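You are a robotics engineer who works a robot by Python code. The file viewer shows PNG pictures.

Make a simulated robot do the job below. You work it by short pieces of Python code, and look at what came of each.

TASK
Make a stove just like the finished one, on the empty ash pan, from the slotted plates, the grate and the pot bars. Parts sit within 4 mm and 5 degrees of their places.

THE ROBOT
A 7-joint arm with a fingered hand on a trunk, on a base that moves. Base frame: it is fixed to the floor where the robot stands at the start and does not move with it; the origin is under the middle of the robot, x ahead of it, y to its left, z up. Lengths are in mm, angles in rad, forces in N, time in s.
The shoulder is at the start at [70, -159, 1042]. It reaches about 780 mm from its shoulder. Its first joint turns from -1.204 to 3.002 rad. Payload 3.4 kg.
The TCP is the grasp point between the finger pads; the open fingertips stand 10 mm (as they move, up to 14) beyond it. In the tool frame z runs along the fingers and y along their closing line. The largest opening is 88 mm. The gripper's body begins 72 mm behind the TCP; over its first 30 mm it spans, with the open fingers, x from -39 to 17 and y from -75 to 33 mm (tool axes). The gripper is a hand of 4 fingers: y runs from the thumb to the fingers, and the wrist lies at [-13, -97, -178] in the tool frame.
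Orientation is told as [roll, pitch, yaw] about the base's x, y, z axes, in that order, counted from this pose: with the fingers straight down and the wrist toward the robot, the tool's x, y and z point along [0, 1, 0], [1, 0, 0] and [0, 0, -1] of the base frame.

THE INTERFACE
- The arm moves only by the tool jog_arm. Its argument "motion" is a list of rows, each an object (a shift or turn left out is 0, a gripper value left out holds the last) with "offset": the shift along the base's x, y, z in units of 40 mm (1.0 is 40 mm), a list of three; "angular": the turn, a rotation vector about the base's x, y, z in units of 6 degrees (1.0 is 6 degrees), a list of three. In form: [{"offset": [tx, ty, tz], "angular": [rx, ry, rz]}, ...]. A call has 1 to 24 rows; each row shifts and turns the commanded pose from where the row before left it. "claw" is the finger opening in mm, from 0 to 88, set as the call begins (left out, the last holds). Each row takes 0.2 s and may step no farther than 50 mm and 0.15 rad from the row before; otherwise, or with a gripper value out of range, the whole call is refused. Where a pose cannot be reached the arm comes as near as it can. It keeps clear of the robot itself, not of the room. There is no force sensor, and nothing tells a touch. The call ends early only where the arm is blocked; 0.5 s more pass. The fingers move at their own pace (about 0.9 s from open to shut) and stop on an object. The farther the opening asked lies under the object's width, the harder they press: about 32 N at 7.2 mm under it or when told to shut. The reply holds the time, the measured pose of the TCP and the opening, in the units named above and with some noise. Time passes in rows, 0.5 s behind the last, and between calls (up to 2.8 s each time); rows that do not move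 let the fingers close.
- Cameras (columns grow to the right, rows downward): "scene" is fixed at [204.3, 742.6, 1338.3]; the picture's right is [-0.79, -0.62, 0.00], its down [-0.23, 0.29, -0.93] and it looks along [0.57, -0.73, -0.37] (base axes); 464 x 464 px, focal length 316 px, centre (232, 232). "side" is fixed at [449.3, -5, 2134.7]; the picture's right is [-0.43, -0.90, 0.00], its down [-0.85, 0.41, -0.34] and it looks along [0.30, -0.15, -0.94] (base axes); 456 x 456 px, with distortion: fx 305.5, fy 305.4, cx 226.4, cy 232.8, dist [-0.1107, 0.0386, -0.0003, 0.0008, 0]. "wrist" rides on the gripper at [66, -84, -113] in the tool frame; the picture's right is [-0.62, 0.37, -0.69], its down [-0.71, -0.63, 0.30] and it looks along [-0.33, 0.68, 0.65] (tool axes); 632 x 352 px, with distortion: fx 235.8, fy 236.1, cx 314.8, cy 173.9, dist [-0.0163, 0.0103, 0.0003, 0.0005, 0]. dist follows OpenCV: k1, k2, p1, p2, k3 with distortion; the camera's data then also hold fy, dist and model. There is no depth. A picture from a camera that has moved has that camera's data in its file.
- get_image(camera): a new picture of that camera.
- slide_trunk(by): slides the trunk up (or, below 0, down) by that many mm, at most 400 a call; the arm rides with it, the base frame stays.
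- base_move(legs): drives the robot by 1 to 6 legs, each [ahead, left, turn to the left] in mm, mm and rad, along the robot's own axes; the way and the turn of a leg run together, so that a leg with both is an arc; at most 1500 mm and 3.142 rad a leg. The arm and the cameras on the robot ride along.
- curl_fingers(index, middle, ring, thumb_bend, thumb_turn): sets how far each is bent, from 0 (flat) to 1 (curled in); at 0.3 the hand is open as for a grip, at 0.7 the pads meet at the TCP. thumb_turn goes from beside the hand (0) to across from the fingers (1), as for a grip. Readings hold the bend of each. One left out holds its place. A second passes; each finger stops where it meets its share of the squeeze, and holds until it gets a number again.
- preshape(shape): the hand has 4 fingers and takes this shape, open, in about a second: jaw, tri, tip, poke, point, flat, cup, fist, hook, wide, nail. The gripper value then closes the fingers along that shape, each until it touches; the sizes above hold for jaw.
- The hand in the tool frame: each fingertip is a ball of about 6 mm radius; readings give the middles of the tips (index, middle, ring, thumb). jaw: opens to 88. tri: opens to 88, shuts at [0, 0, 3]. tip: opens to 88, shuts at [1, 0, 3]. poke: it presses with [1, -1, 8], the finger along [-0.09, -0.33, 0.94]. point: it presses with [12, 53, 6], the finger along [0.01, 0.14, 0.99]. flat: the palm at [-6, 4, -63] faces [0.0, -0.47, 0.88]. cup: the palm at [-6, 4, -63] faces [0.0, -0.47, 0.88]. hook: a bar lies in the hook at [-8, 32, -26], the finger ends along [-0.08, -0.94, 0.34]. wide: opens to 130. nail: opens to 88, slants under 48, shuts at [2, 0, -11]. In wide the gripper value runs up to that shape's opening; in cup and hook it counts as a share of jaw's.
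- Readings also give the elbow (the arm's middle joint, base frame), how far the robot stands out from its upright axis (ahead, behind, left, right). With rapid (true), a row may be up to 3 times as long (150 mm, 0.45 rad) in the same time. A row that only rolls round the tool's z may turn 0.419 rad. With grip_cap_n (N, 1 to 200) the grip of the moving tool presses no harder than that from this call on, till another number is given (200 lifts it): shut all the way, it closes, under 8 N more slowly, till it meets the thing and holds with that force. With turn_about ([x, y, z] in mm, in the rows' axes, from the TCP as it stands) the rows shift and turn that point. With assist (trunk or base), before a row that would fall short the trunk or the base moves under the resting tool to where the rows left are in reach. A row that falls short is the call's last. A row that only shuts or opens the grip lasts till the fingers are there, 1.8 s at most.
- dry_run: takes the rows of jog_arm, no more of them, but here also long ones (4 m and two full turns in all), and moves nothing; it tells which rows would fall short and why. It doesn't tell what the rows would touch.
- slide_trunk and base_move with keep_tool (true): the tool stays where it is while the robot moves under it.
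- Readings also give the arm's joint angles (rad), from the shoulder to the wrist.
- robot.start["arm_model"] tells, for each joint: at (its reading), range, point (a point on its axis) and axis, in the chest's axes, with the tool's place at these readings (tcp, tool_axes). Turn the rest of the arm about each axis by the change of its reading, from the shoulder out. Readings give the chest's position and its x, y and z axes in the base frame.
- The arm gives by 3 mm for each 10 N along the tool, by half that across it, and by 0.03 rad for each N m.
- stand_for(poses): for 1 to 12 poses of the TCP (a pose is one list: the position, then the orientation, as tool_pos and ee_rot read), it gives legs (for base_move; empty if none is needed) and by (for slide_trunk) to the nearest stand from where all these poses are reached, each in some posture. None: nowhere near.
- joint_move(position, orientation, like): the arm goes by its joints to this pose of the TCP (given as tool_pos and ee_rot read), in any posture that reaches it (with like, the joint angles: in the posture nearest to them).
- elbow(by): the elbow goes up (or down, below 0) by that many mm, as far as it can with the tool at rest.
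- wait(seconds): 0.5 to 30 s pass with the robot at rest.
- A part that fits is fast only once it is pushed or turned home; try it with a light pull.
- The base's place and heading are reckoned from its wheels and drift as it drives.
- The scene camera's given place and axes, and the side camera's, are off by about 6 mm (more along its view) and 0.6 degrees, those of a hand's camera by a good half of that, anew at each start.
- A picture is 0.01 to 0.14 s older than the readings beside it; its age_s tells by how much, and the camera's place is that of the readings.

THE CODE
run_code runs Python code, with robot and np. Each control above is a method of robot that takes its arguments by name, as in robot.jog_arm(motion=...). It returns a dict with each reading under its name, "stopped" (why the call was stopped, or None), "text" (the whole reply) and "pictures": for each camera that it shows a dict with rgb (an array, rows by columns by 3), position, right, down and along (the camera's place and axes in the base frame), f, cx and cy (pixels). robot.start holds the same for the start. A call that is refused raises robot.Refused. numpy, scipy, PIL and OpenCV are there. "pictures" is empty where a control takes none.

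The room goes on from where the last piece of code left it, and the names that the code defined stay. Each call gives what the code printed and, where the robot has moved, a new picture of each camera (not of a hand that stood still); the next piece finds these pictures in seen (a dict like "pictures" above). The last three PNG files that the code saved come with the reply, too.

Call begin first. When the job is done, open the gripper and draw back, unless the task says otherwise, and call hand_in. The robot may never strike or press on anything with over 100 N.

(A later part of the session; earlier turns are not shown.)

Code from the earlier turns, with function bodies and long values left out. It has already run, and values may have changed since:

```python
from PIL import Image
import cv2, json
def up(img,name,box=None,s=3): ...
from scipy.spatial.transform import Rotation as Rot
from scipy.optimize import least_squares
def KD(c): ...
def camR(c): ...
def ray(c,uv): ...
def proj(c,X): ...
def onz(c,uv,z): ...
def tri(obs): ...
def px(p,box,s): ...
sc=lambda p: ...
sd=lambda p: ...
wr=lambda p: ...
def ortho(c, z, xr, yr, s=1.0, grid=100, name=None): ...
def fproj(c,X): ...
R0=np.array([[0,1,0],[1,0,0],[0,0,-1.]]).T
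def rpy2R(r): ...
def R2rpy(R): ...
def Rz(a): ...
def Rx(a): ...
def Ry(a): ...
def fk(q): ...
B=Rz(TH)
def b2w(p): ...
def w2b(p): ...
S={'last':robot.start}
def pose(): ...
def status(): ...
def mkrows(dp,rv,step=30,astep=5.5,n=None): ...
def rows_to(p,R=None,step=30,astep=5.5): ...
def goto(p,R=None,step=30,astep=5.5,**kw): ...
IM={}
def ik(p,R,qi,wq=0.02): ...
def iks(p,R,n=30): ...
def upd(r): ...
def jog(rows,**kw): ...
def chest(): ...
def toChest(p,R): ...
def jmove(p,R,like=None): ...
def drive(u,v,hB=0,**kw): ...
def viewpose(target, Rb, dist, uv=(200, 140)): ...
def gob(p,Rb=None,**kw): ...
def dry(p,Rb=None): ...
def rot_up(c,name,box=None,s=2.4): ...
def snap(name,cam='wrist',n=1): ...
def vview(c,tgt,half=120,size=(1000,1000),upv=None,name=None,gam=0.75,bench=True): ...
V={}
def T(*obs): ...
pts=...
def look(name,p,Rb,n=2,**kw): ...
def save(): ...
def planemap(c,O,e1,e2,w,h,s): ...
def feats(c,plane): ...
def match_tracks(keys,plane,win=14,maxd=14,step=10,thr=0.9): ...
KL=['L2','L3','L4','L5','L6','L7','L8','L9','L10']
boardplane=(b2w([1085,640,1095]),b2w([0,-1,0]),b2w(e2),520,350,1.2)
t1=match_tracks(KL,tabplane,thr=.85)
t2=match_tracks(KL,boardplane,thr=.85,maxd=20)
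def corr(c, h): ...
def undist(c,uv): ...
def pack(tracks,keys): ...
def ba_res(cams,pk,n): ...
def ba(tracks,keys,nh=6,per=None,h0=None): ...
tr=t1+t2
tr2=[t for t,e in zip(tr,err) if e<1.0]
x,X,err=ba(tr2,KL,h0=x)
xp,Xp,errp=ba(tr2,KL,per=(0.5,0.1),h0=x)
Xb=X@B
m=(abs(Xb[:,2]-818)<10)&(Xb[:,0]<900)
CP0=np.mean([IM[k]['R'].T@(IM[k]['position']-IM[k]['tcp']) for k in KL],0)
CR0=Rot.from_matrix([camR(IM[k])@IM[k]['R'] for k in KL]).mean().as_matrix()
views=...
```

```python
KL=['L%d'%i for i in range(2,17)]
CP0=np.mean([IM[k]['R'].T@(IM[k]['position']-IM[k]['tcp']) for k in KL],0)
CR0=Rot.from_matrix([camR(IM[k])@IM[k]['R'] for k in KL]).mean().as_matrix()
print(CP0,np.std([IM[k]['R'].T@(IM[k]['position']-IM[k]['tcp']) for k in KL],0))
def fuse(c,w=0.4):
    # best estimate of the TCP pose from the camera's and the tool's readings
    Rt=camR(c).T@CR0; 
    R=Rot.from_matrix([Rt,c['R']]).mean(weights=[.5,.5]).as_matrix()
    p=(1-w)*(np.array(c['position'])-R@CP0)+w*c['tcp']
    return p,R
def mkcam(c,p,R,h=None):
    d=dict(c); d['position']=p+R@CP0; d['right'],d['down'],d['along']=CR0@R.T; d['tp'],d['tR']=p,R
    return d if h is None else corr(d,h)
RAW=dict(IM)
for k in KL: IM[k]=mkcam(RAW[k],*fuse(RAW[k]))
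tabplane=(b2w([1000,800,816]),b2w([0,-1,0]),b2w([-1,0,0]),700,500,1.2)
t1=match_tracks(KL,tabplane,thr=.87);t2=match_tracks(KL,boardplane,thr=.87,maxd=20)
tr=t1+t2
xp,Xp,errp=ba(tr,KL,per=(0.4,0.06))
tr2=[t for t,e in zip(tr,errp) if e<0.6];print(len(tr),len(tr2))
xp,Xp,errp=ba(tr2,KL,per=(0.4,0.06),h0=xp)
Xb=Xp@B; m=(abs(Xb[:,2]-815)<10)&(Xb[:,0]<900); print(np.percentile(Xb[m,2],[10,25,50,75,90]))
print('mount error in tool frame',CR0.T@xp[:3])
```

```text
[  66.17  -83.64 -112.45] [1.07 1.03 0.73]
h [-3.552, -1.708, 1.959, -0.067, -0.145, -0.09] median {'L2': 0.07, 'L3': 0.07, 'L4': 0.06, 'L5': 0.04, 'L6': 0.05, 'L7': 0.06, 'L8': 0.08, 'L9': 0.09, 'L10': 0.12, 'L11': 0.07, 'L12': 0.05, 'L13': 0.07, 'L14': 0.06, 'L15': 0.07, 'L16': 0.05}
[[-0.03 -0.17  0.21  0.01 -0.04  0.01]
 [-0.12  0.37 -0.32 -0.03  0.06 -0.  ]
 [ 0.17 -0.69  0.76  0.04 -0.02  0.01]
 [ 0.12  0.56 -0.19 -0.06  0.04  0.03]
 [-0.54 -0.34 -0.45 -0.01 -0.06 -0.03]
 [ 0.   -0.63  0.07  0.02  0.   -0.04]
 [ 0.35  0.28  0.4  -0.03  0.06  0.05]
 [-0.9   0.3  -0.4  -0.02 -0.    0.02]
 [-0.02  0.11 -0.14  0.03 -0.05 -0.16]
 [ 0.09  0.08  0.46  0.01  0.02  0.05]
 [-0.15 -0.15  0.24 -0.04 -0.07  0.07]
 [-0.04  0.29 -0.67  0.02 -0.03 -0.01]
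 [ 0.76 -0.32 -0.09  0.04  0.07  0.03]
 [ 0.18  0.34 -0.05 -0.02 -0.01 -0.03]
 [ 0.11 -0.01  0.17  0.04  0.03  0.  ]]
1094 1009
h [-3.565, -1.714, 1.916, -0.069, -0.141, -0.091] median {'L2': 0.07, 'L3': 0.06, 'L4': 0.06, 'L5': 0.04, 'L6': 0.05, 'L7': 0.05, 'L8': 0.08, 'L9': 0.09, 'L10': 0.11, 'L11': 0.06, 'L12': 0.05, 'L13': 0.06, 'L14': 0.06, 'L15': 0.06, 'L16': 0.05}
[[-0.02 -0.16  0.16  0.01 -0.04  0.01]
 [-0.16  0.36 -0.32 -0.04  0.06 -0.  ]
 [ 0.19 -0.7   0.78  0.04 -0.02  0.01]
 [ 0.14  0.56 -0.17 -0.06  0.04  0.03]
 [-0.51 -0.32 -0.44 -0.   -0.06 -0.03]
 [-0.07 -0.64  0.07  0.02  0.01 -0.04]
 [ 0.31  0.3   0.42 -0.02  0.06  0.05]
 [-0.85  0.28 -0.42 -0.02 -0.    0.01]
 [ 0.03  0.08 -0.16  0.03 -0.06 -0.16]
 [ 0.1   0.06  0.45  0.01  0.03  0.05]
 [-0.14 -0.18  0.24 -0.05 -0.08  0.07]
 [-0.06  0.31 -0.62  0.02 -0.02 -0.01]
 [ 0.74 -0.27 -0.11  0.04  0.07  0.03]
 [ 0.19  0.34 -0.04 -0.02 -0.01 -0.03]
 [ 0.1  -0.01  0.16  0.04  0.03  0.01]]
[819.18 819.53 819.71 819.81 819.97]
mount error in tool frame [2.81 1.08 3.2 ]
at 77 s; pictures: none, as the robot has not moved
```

```python
HE=xp[:6].copy()
for i,k in enumerate(KL): IM[k]=corr(corr(IM[k],HE),xp[6+6*i:12+6*i])
for k in ['f0','f1','f2','f3','f4','f5','L1','s0','s1','s2','l0']: IM[k]=mkcam(RAW[k],*fuse(RAW[k]),HE)
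LT=(tr2,Xp)
def snap(name,cam='wrist',n=1):
    acc=[]
    for i in range(n):
        r=robot.get_image(camera=cam); acc.append(dict(r['pictures'][cam]))
    c=dict(acc[0])
    if n>1: c['rgb']=np.clip(np.mean([a['rgb'].astype(float) for a in acc],0)+.5,0,255).astype(np.uint8)
    c['tcp'],c['R']=pose(); c['base']=S['last']['robot x, y, heading']; c['tips']=S['last'].get('fingertips'); c['q']=S['last'].get('joint angles'); c['gap']=S['last']['finger_gap']
    RAW[name]=c
    if cam=='wrist': c=mkcam(c,*fuse(c),HE)
    IM[name]=c; return c
def rect(c,O,e1,e2,ar,br,s=5,grid=10,gam=0.75):
    # world-frame plane O+a*e1+b*e2 ; a to the right, b up
    a,b=np.meshgrid(np.arange(ar[0],ar[1],1/s),np.arange(br[1],br[0],-1/s))
    pts=np.array(O)+a.reshape(-1,1)*np.array(e1)+b.reshape(-1,1)*np.array(e2)
    uv=fproj(c,pts).astype(np.float32)
    im=cv2.remap(c['rgb'],uv[:,0].reshape(a.shape),uv[:,1].reshape(a.shape),cv2.INTER_CUBIC)
    im=(255*(im/255.)**gam).astype(np.uint8)
    if grid:
        ov=im.copy()
        for x in np.arange(np.ceil(ar[0]/grid)*grid,ar[1],grid):
            q=int(round((x-ar[0])*s)); cv2.line(ov,(q,0),(q,im.shape[0]),(0,255,255),1)
        for y in np.arange(np.ceil(br[0]/grid)*grid,br[1],grid):
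            q=int(round((br[1]-y)*s)); cv2.line(ov,(0,q),(im.shape[1],q),(0,255,255),1)
        im=cv2.addWeighted(im,.82,ov,.18,0)
        for x in np.arange(np.ceil(ar[0]/grid)*grid,ar[1],grid): cv2.putText(im,str(int(x)),(int((x-ar[0])*s)+1,12),0,.4,(255,255,0),1)
        for y in np.arange(np.ceil(br[0]/grid)*grid,br[1],grid): cv2.putText(im,str(int(y)),(1,int((br[1]-y)*s)-2),0,.4,(255,255,0),1)
    return im
def sv(im,name): Image.fromarray(im).save(name)
# old virtual views -> raw pixels, so that the corrected cameras can be used
def v2raw(k,uv):
    v=V[k];o,d=ray(v,uv); return fproj(RAW[k],o+300*d)[0]
def T(*obs):
    X,res=tri([(IM[k],v2raw(k,uv)) for k,uv in obs]); return w2b(X),res
for nm,o in {'win TL':[('L4',(403,159)),('L5',(581,150)),('L6',(728,208)),('L8',(181,380))],
'win TR':[('L4',(644,166)),('L5',(778,263)),('L6',(830,393)),('L8',(329,195))],
'side hole TL':[('L4',(403,440)),('L5',(405,374)),('L9',(593,481))],
'side hole TR':[('L4',(617,449)),('L5',(563,486)),('L9',(472,336))],
'side hole BM':[('L4',(509,534)),('L5',(488,520)),('L9',(520,496))],
'bar R':[('L4',(741,782)),('L5',(490,842)),('L6',(299,773)),('L8',(820,456))],
'bar L':[('L4',(260,763)),('L5',(170,565)),('L6',(220,411)),('L8',(648,832))]}.items(): print(nm,*T(*o))
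for k,o in pts.items() if isinstance(pts,dict) else []: print(k,*T(*o))
```

```text
win TL [773.   482.59 932.29] [array([-0.1,  0.4]), array([ 0.2, -0. ]), array([ 0.2, -0.1]), array([-0.2,  0.1])]
win TR [770.33 415.39 932.56] [array([-0.9,  0.1]), array([-0.2, -0.5]), array([-0.5,  0.2]), array([ 1.2, -0.9])]
side hole TL [692.71 479.36 908.62] [array([-0.2, -0.1]), array([0.4, 0.4]), array([-0. ,  0.6])]
side hole TR [691.73 423.21 907.96] [array([ 0. , -0.2]), array([0.4, 0.5]), array([-0.1,  0.6])]
side hole BM [694.57 451.39 858.16] [array([ 0. , -0.5]), array([0.2, 0.6]), array([-0. ,  0.6])]
bar R [619.21 389.1  858.72] [array([-0.5, -0.6]), array([-0.4, -0.4]), array([-0.1,  0.5]), array([ 0.6, -0.1])]
bar L [622.55 517.42 854.69] [array([-0.6,  0.2]), array([-0.1, -0.4]), array([0.3, 0.4]), array([0.4, 0. ])]
c1 [1027.58  819.94  834.43] [array([ 0.3, -0.2]), array([-0.1, -0.2]), array([-0.4, -0.3]), array([0. , 0.8])]
c2 [944.99 698.86 835.52] [array([ 0.1, -0.3]), array([-1. , -0.2]), array([ 0.2, -0.8])]
c4 [1163.21  728.66  831.54] [array([ 0.4, -0.7]), array([-0.3,  0.3]), array([-0.2,  0.6])]
cross [1053.5   713.57  977.68] [array([0.4, 0.1]), array([0.1, 0.3]), array([-0.1, -0.7]), array([-0.7, -0.2])]
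upbar back [1088.7   764.76  977.87] [array([ 1.2, -0.1]), array([0.7, 1.1]), array([-1. , -0.4]), array([-0.5, -0.8])]
side near back top [1038.28  800.91  962.49] [array([ 1.1, -0. ]), array([0.9, 1.7]), array([-1.3, -0.7]), array([-0.4, -1. ])]
side far back top [1139.86  731.86  961.48] [array([ 0.9, -0.3]), array([-0.1,  0.7]), array([-0.2, -0.8]), array([-0.9, -0.2])]
knob [1054.79  712.62  883.59] [array([0., 0.]), array([-0., -0.])]
at 77 s; pictures: none, as the robot has not moved
```

```python
for nm,o in {'win BL':[('L4',(416,288)),('L5',(571,272)),('L6',(701,323)),('L8',(232,468))],
'win BR':[('L4',(626,293)),('L5',(744,379)),('L6',(786,500)),('L8',(350,297))],
'hole L':[('L4',(401,345)),('L5',(547,323)),('L8',(244,526))],
'hole R':[('L4',(634,353)),('L5',(738,448)),('L8',(373,332))],
'ledge1':[('L9',(217,556)),('L10',(263,671))],'ledge2':[('L9',(316,727)),('L10',(448,769))],
'rack a':[('L4',(329,899)),('L5',(148,697)),('L6',(152,513)),('L8',(760,826))],
}.items(): print(nm,*T(*o))
def frame(yaw,lean=0,roll=0):
    # plate frame in bench coords: x along the plate (to the left, +v), y normal (+u), z up
    return Rz(yaw)@Ry(lean)@Rx(roll)
F=frame(-2.3,0)
ims=[rect(IM[k],b2w([772,449,820]),B@F@[0,-1,0],B@F@[0,0,1],(-85,85),(-5,145),4.5) for k in ['L4','L5']]
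sv(np.hstack(ims),'a.png')
F=frame(-1.2,-2.5)
ims=[rect(IM[k],b2w([696,451.3,820]),B@F@[0,-1,0],B@F@[0,0,1],(-85,85),(-5,130),4.5) for k in ['L4','L5']]
sv(np.hstack(ims),'b.png')
```

```text
win BL [771.82 482.32 882.8 ] [array([ 0.4, -0.2]), array([-0.2,  0.1]), array([-0.5, -0.1]), array([-0.1, -0.4])]
win BR [770.17 415.29 882.68] [array([-0.3, -0.3]), array([-0.5, -0.1]), array([0.1, 0.2]), array([ 0.6, -0.2])]
hole L [769.62 489.14 855.89] [array([-0. ,  0.1]), array([ 0.1, -0. ]), array([-0.,  0.])]
hole R [768.28 409.57 854.83] [array([-0.4, -0. ]), array([0.1, 0. ]), array([ 0.2, -0. ])]
ledge1 [781.27 415.64 858.88] [array([-0.6,  0.1]), array([ 0.5, -0.4])]
ledge2 [784.65 478.6  866.32] [array([ 0.4, -0.1]), array([-0.4,  0.3])]
rack a [592.22 498.43 836.24] [array([ 0. , -0.8]), array([-0.2,  0.4]), array([0.3, 0.1]), array([0.1, 0.6])]
at 77 s; pictures: a.png, b.png
```

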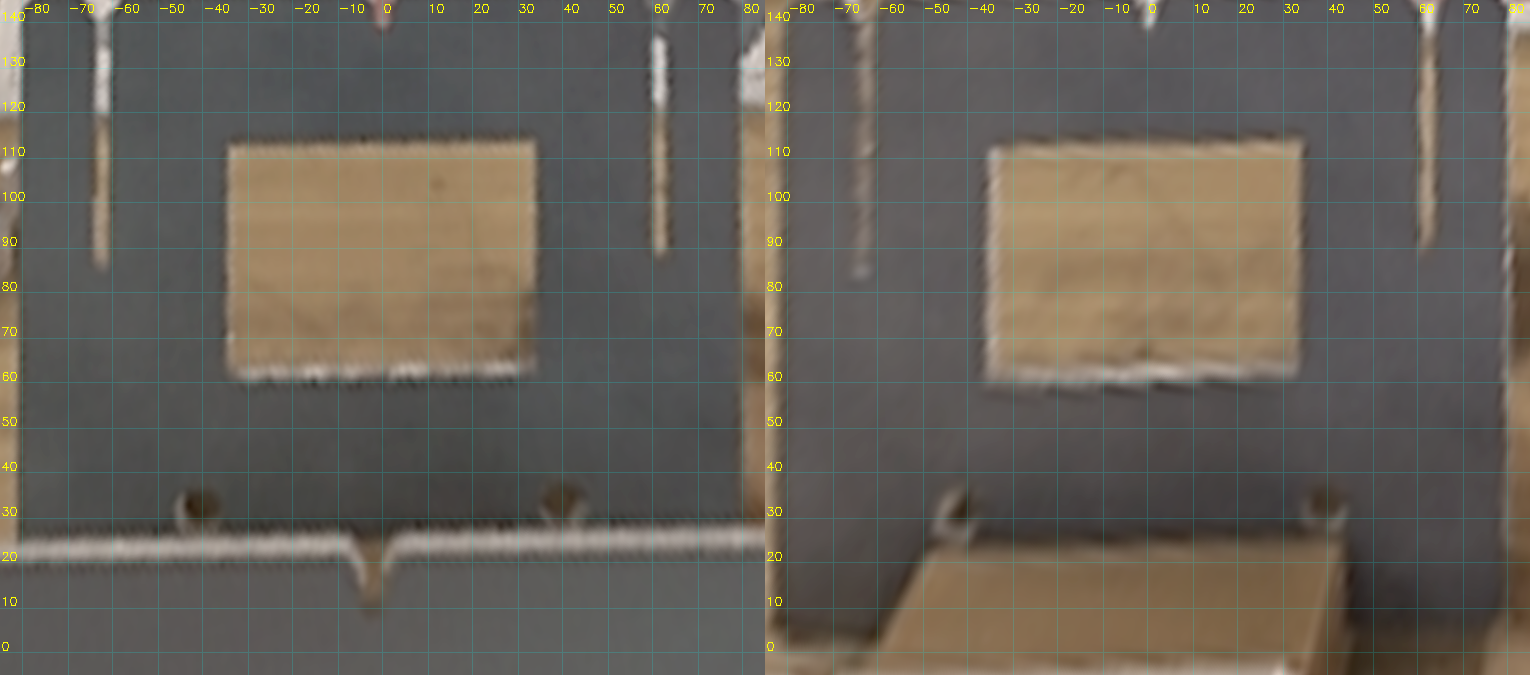

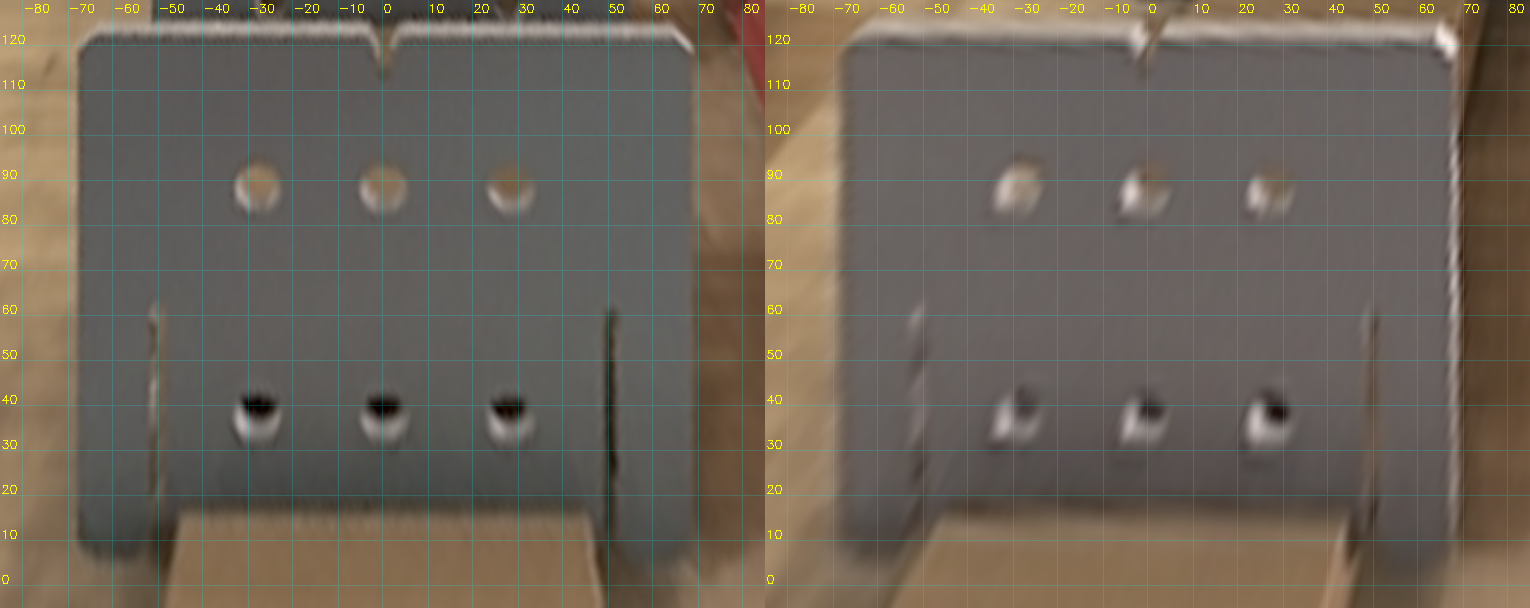

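```python
save()
r=gob([740,400,1170],R0)
r=drive(200,170); status()
look('R1',[700,-30,1080],R0)
look('R2',[640,-30,1040],Rz(10)@Ry(-8)@R0)
look('R3',[670,-90,1050],Rz(45)@R0)
tr_=[700,20,870]
for k,n in [('R1','a.png'),('R2','b.png'),('R3','c.png')]: V[k]=vview(IM[k],tr_,150,size=(800,800),name=n)
```

```text
t 82.1 tcp [ 713.4 -216.5 1170.6] bench [ 745.24  -20.58 1170.6 ] rpyB [ 0.06 -0.29  0.69] gap 87.6 
 q [ 2.71  0.73  0.54  1.75 -1.25 -0.86  0.7 ] elbowB [ 386.58 -158.72 1381.  ] base [241.0, 114.6, -0.272] chest z 1193.3
t 83.9 tcp [ 667.3 -213.2 1080.1] bench [ 699.91  -29.56 1080.1 ] rpyB [-0.17 -0.29  0.17] gap 87.6 
 q [ 2.77  0.81  0.31  2.07 -1.59 -0.67  1.02] elbowB [ 364.69 -181.4  1370.3 ] base [240.9, 114.5, -0.272] chest z 1191.4
t 86.1 tcp [ 610.1 -196.8 1040.1] bench [ 640.41  -28.84 1040.1 ] rpyB [ 0.29 -7.73  9.8 ] gap 87.6 
 q [ 2.95  1.36  0.16  2.38 -2.07 -0.84  0.95] elbowB [ 311.02 -255.8  1248.6 ] base [240.9, 114.5, -0.272] chest z 1194.6
t 88.6 tcp [ 621.7 -265.1 1050.8] bench [ 669.62  -91.65 1050.8 ] rpyB [-0.57 -0.11 45.21] gap 87.6 
 q [ 2.61  1.35  0.53  1.87 -1.11 -0.92 -0.49] elbowB [ 329.67 -253.08 1244.1 ] base [240.9, 114.5, -0.272] chest z 1190.4
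at 89 s; pictures: scene, wrist, side, a.png, b.png, c.png
```

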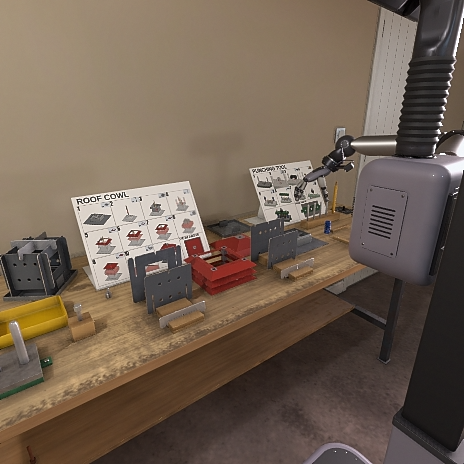

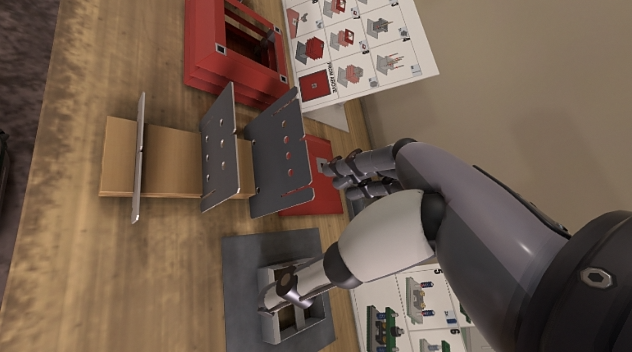

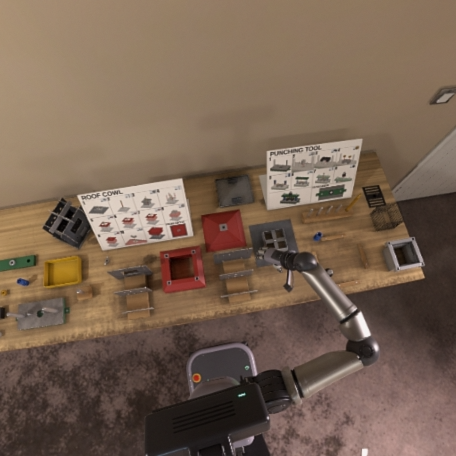

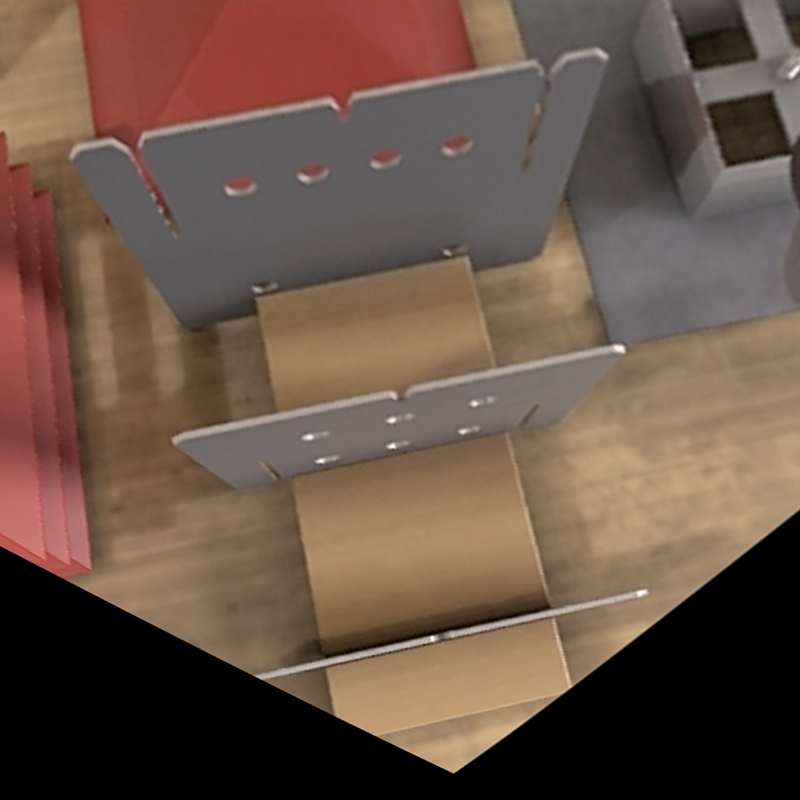

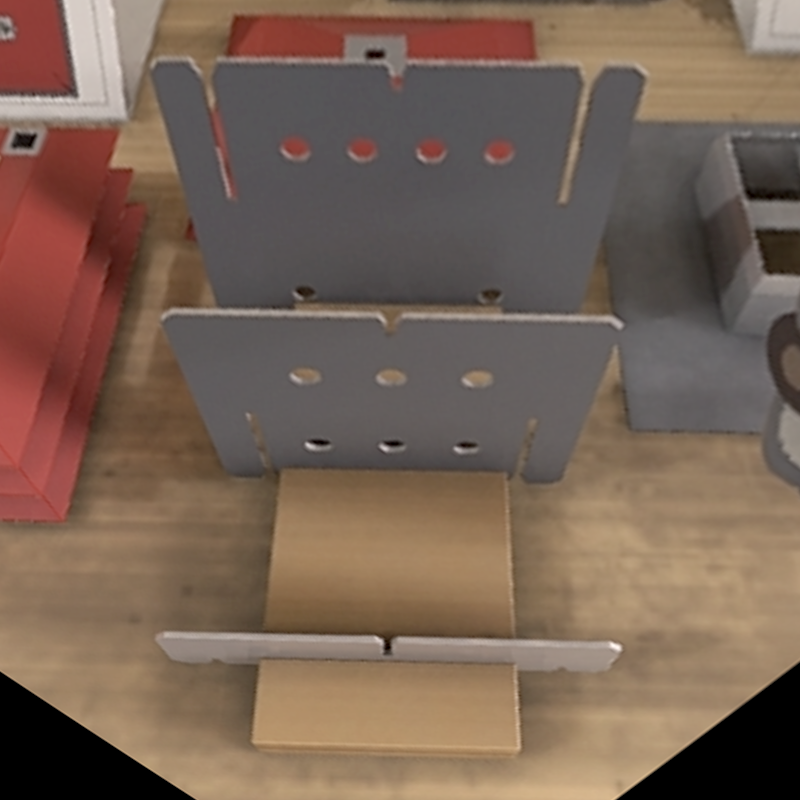

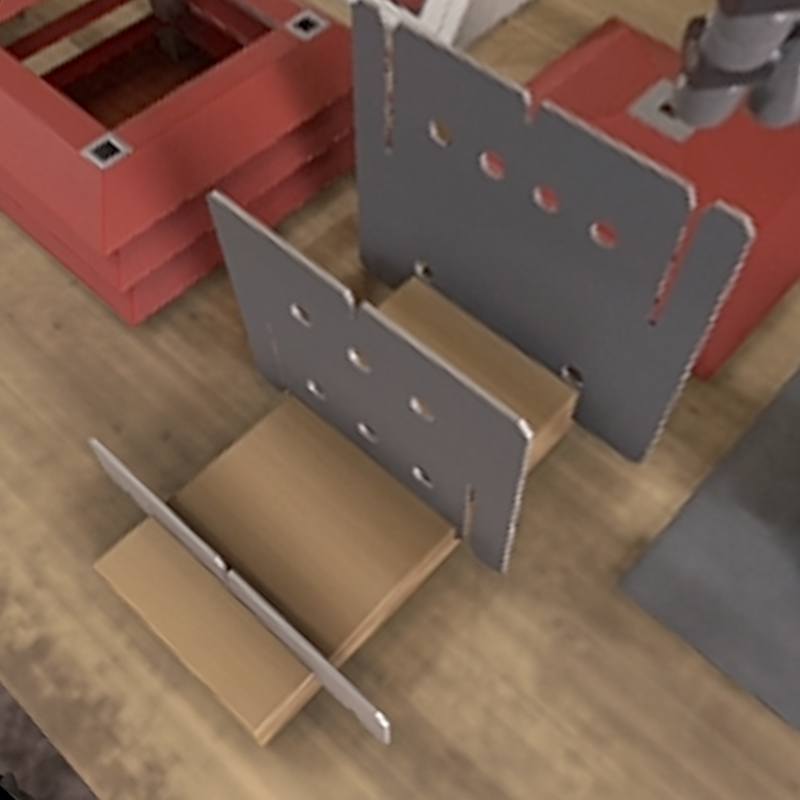

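```python
look('R4',[720,-10,1120],Rz(10)@R0)
look('R5',[750,40,1070],Rz(-60)@R0)
look('R6',[810,20,1060],Rz(-95)@R0)
V['R6']=vview(IM['R6'],tr_,150,size=(800,800),name='a.png')
r=gob([740,-20,1170],R0)
c=robot.get_image(camera='scene')['pictures']['scene']
ch=np.array(S['last']['chest position'])
for uv in [(400,284),(352,258),(352,200),(400,430),(325,445)]:
    o,d=ray(c,uv); t=((ch-o)[:2]@d[:2])/(d[:2]@d[:2]); print(uv,w2b(o+t*d))
```

```text
t 91.9 tcp [ 692.3 -198.1 1118.9] bench [ 720.04   -8.4  1118.9 ] rpyB [ 0.46  0.17 10.26] gap 87.6 
 q [ 2.67  0.86  0.54  1.92 -1.38 -0.77  0.65] elbowB [ 377.81 -189.94 1350.  ] base [240.9, 114.5, -0.272] chest z 1192.5
t 95.6 tcp [ 735.  -158.7 1069.4] bench [ 750.83   40.87 1069.4 ] rpyB [ -0.17   0.11 -60.16] gap 87.6 
 q [ 2.42  0.2   0.53  1.62 -1.27 -1.2   2.01] elbowB [ 473.24  -23.77 1382.7 ] base [240.9, 114.5, -0.272] chest z 1192.5
t 98.1 tcp [ 786.6 -194.8 1059.1] bench [ 810.12   19.67 1059.1 ] rpyB [ -0.17  -0.06 -95.28] gap 87.6 
 q [ 2.05 -0.01  0.46  0.83 -0.99 -1.59  2.09] elbowB [ 530.9    27.36 1295.5 ] base [240.9, 114.5, -0.272] chest z 1191.8
(400, 284) [ 234.61  186.56 1014.57]
(352, 258) [ 312.81  238.57 1055.41]
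(352, 200) [ 324.44  249.68 1174.68]
(400, 430) [173.8 165.4 654. ]
(325, 445) [308.47 234.71 505.97]
at 102 s; pictures: scene, wrist, side, a.png
```

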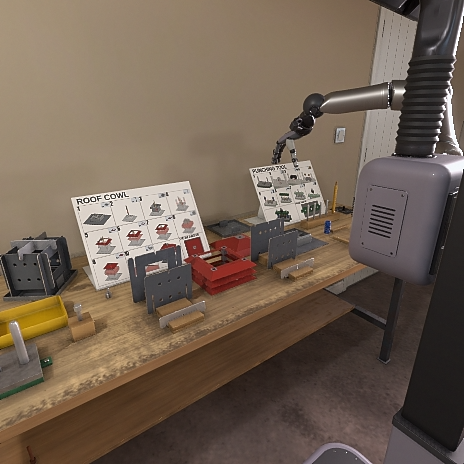

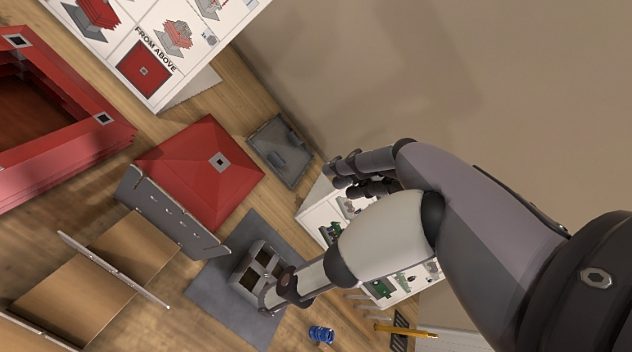

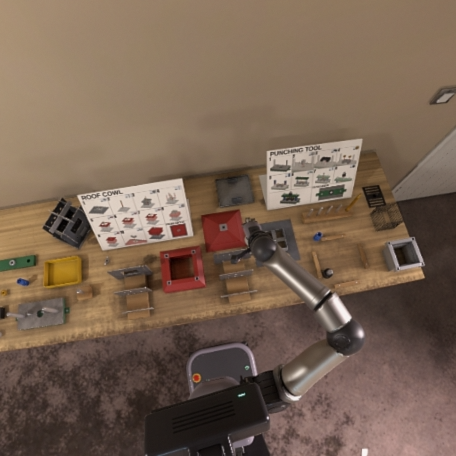

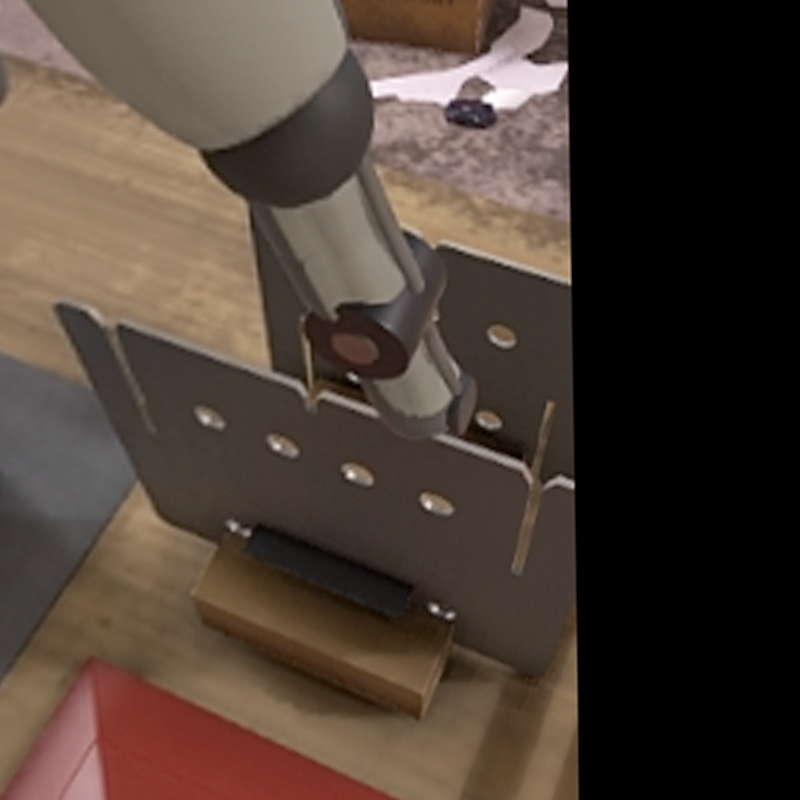

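```python
save()
r=drive(440,170); status(); print(r['text'])
c=snap('P0',n=2)
tp=[1106,-45,825]
V['P0']=vview(c,tp,130,size=(900,800),name='a.png')
```

```text
t 104.4 tcp [ 932.7 -281.  1171.8] bench [ 973.79  -24.93 1171.8 ] rpyB [ 0.11  0.06 -0.11] gap 87.6 
 q [ 2.69  0.78  0.6   1.77 -1.3  -0.92  0.73] elbowB [ 615.48 -174.58 1372.  ] base [465.1, 53.8, -0.271] chest z 1191.2
t: 104.4
tool_pos: [932.7, -281.0, 1171.8]
ee_rot: [0.002, 0.001, -0.269]
finger_gap: 87.6
shape: jaw
bend: [0.3, 0.3, 0.3, 0.3, 0.97]
fingertips: [[5.2, 49.1, 1.7], [-8.9, 49.7, 2.7], [-23.1, 49.9, 0.1], [0.3, -50.1, 0.9]]
joint angles: [2.691, 0.782, 0.6, 1.77, -1.304, -0.918, 0.733]
elbow: [547.6, -330.8, 1372.0]
trunk travel left (down, up): [-814.0, 26.0]
robot x, y, heading: [465.1, 53.8, -0.271]
stands out: [604.0, 244.0, 247.0, 424.0]
chest position: [464.5, 48.8, 1191.2]
chest axes: [[0.9636, -0.2675, -0.0014], [0.2675, 0.9636, 0.0013], [0.0011, -0.0016, 1.0]]
at 104 s; pictures: scene, wrist, side, a.png
```

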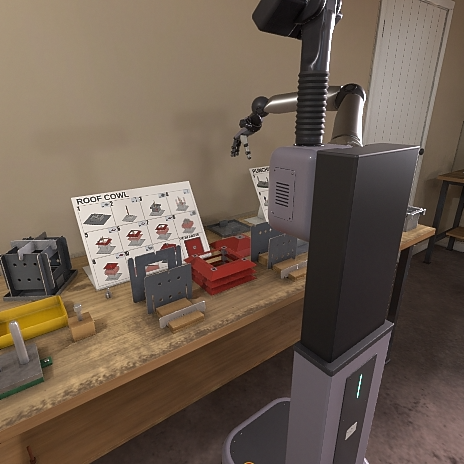

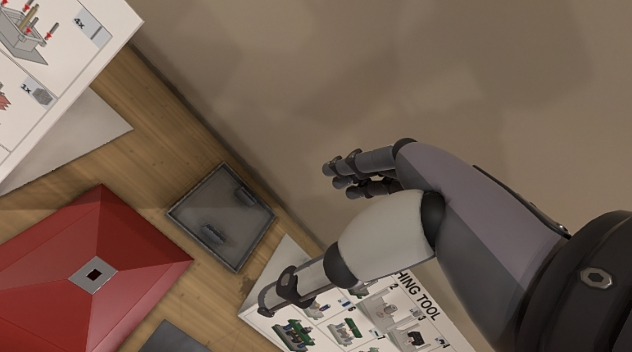

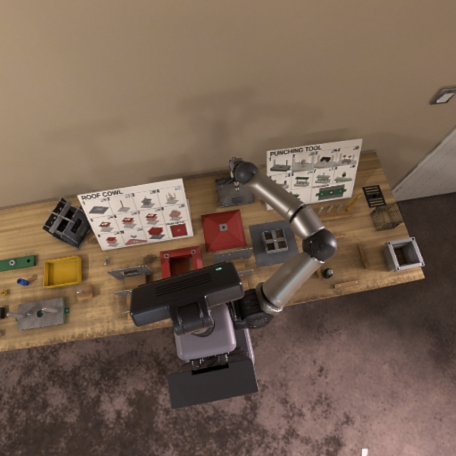

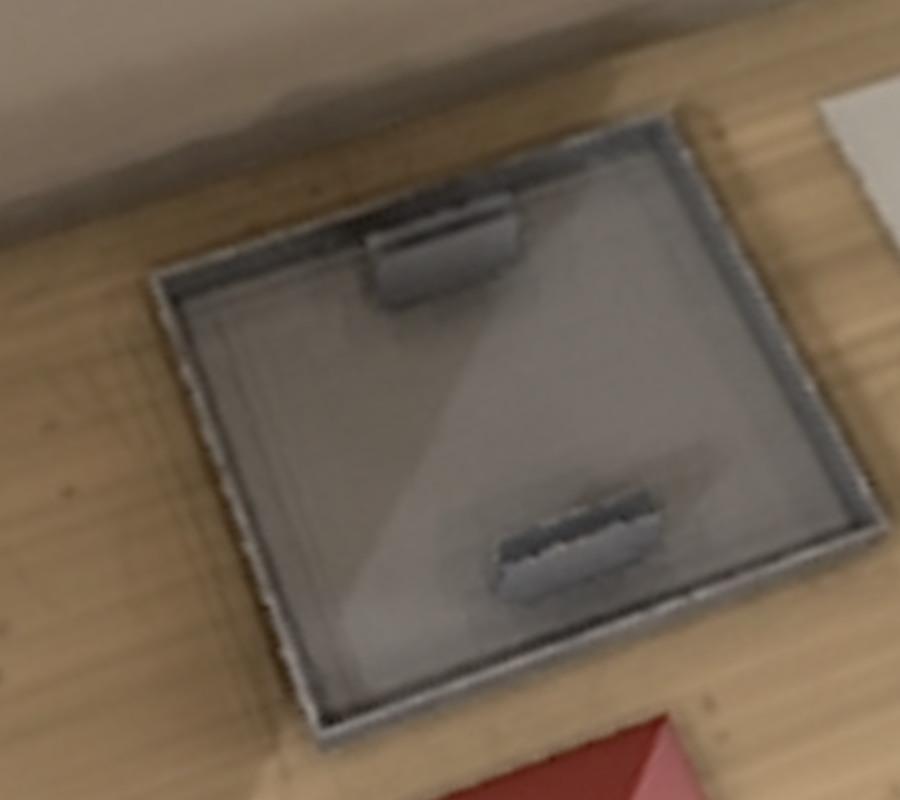

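```python
look('P1',[1050,-70,1060],R0)
look('P2',[1085,-75,970],R0)
look('P3',[1100,-70,980],Rz(35)@R0)
for k,n in [('P1','a.png'),('P2','b.png'),('P3','c.png')]: V[k]=vview(IM[k],tp,120,size=(900,750),name=n)
```

```text
t 106.5 tcp [ 993.2 -345.  1061.5] bench [1049.03  -70.69 1061.5 ] rpyB [ 0.11  0.06 -0.11] gap 87.6 
 q [ 2.31  0.73  0.58  1.49 -1.35 -0.65  0.61] elbowB [ 680.06 -162.41 1323.  ] base [465.2, 53.8, -0.271] chest z 1191.6
t 108.4 tcp [1027.5 -357.7  968.5] bench [1085.47  -73.89  968.5 ] rpyB [-0.17 -0.17 -0.06] gap 87.6 
 q [ 2.01  0.63  0.6   1.27 -1.35 -0.48  0.59] elbowB [ 727.6  -139.14 1270.  ] base [465.2, 53.8, -0.271] chest z 1191.3
t 111.6 tcp [1042.6 -358.   980.4] bench [1100.11  -70.2   980.4 ] rpyB [ 0.34  0.06 35.3 ] gap 87.6 
 q [ 1.7   0.68  1.14  0.85 -0.86 -0.83 -0.68] elbowB [ 736.71 -145.15 1209.  ] base [465.2, 53.8, -0.271] chest z 1191.3
at 112 s; pictures: scene, wrist, side, a.png, b.png, c.png
```

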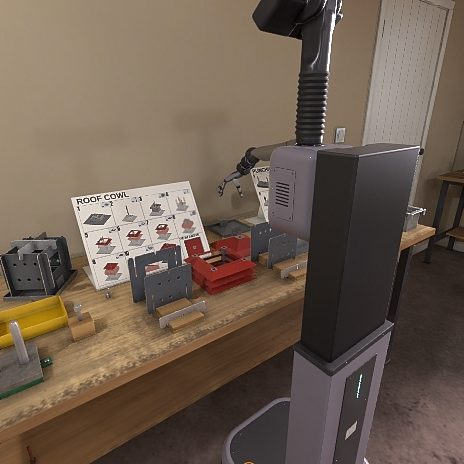

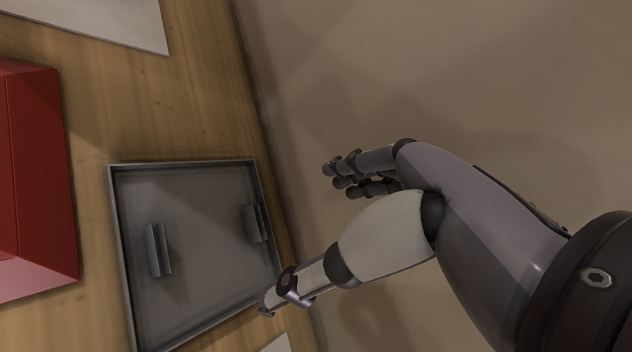

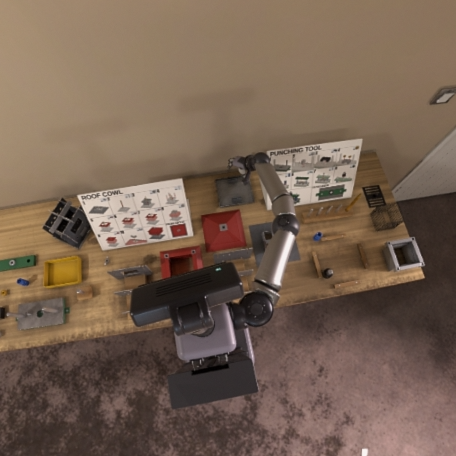

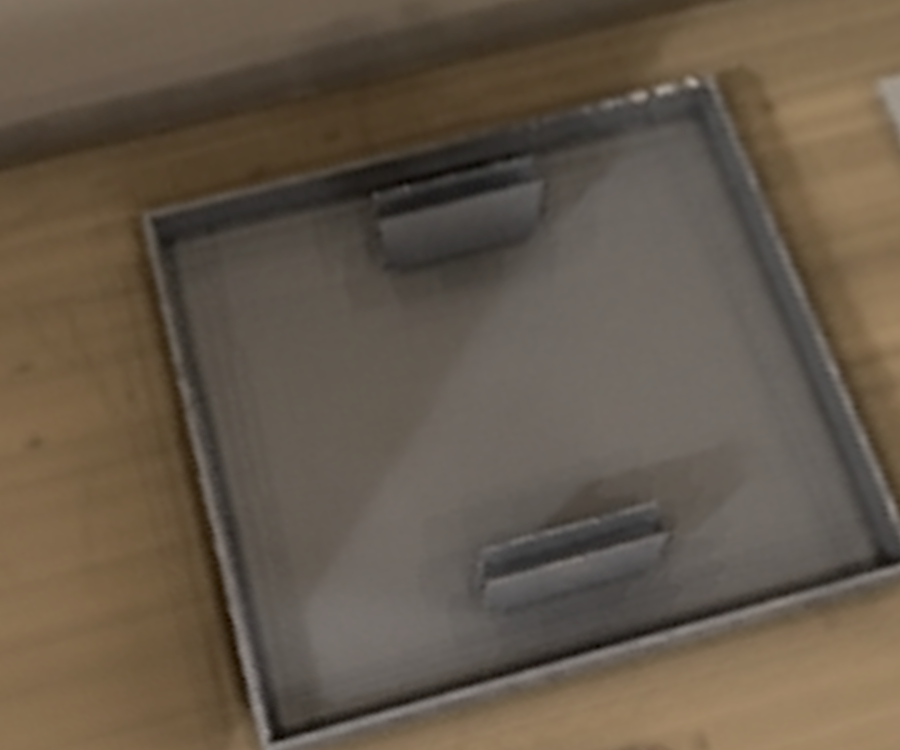

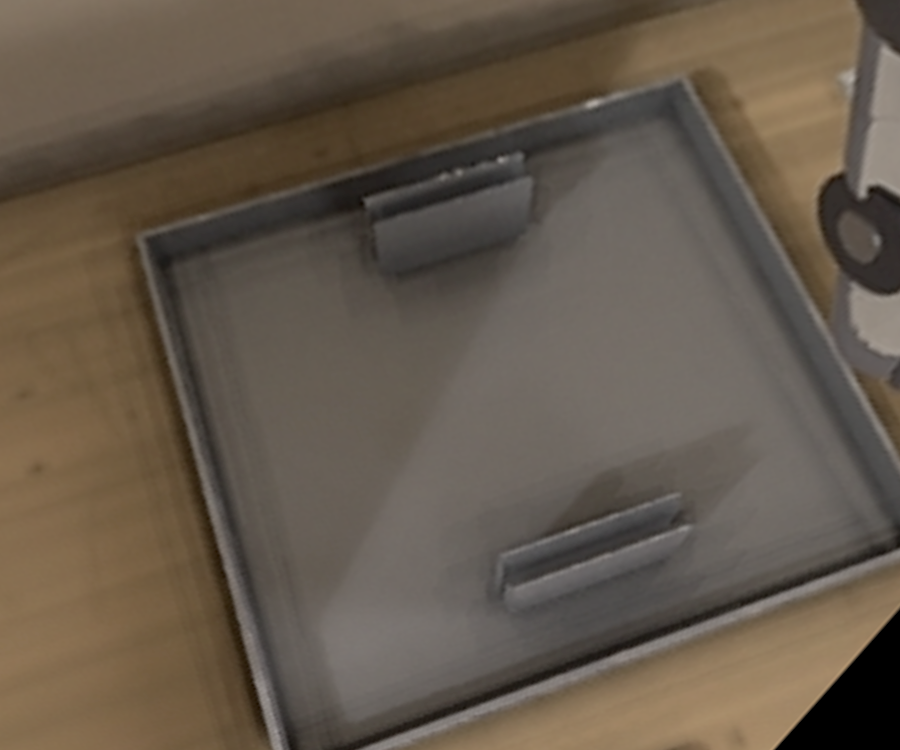

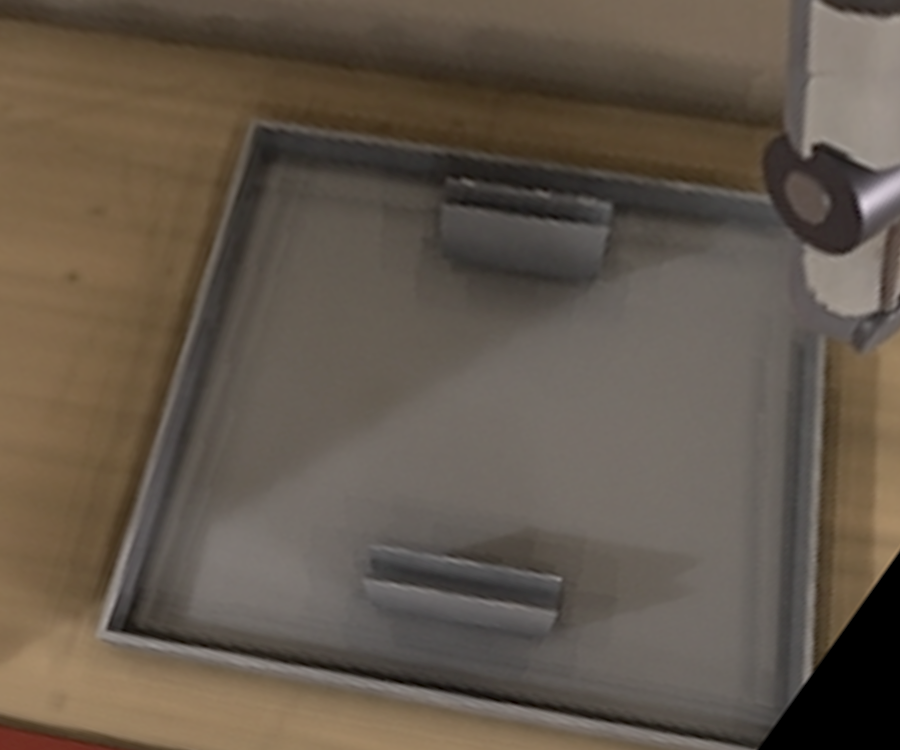

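```python
look('P4',[1070,-30,980],Rz(-40)@R0)
look('P5',[1060,-40,960],Rz(-65)@Rx(0)@R0)
for k,n in [('P4','a.png'),('P5','b.png')]: V[k]=vview(IM[k],tp,120,size=(900,750),name=n)
def T(*obs):
    X,res=tri([(V[k],uv) for k,uv in obs]); return w2b(X),np.round(res,1).tolist()
for nm,o in {'BL':[('P0',(152,276)),('P1',(144,215)),('P2',(138,236)),('P3',(252,121))],
'BR':[('P0',(669,111)),('P1',(709,78)),('P2',(686,78))],
'FL':[('P0',(319,736)),('P1',(270,745)),('P3',(101,637))],
'bclip far L':[('P1',(373,196)),('P2',(364,199)),('P3',(447,178))],
'bclip far R':[('P1',(533,157)),('P2',(524,154)),('P3',(612,200))],
'bclip near L':[('P1',(379,221)),('P2',(371,224)),('P3',(441,202))],
'bclip near R':[('P1',(542,180)),('P2',(533,177)),('P3',(609,225))],
'fclip far L':[('P1',(482,549)),('P2',(498,557)),('P3',(370,545))],
'fclip far R':[('P1',(656,503)),('P2',(679,494)),('P3',(563,576))],
'fclip near L':[('P1',(485,582)),('P2',(506,591)),('P3',(364,578))],
'fclip near R':[('P1',(666,532)),('P2',(691,526)),('P3',(558,611))],
}.items(): print(nm,*T(*o))
```

```text
t 115.4 tcp [1023.8 -312.5  980.3] bench [1069.97  -31.27  980.3 ] rpyB [ -0.4    0.   -39.99] gap 87.6 
 q [ 2.13  0.28  0.4   1.34 -1.46 -0.8   1.65] elbowB [ 745.99  -57.8  1314.5 ] base [465.2, 53.8, -0.271] chest z 1192.5
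t 117.5 tcp [1009.8 -317.3  960.2] bench [1057.74  -39.6   960.2 ] rpyB [  0.06   0.   -65.09] gap 87.6 
 q [ 2.03  0.17  0.37  1.2  -1.29 -1.02  1.92] elbowB [ 764.33  -24.79 1292.3 ] base [465.2, 53.8, -0.271] chest z 1192.5
BL [1171.98   21.65  834.26] [[1.4, 1.6], [-0.0, 0.5], [-2.7, -1.7], [1.3, -0.1]]
BR [1169.79 -144.61  830.4 ] [[-2.3, 2.4], [4.5, -0.1], [-1.8, -2.1]]
FL [1024.67   24.78  834.06] [[1.7, -0.9], [-2.1, 2.7], [1.1, -1.7]]
bclip far L [1149.34  -37.81  851.61] [[0.5, -0.3], [-0.7, -0.6], [-0.2, 0.9]]
bclip far R [1145.74  -80.44  855.57] [[1.1, -0.0], [-1.6, -3.0], [-0.9, 3.1]]
bclip near L [1142.37  -37.27  850.57] [[0.1, -0.3], [-0.5, -1.2], [-0.3, 1.5]]
bclip near R [1139.29  -80.56  854.06] [[0.1, 0.4], [-1.0, -3.3], [-0.5, 3.0]]
fclip far L [1050.26  -35.28  852.63] [[-1.1, 1.1], [0.8, -2.4], [-0.3, 1.2]]
fclip far R [1049.25  -78.62  852.11] [[0.6, -1.3], [-1.3, -2.2], [-1.0, 3.6]]
fclip near L [1043.91  -34.53  846.7 ] [[0.6, 0.9], [-0.8, -2.6], [-0.8, 1.5]]
fclip near R [1041.92  -78.49  850.65] [[0.2, 0.1], [-0.8, -2.8], [-0.8, 2.7]]
at 118 s; pictures: scene, wrist, side, a.png, b.png
```

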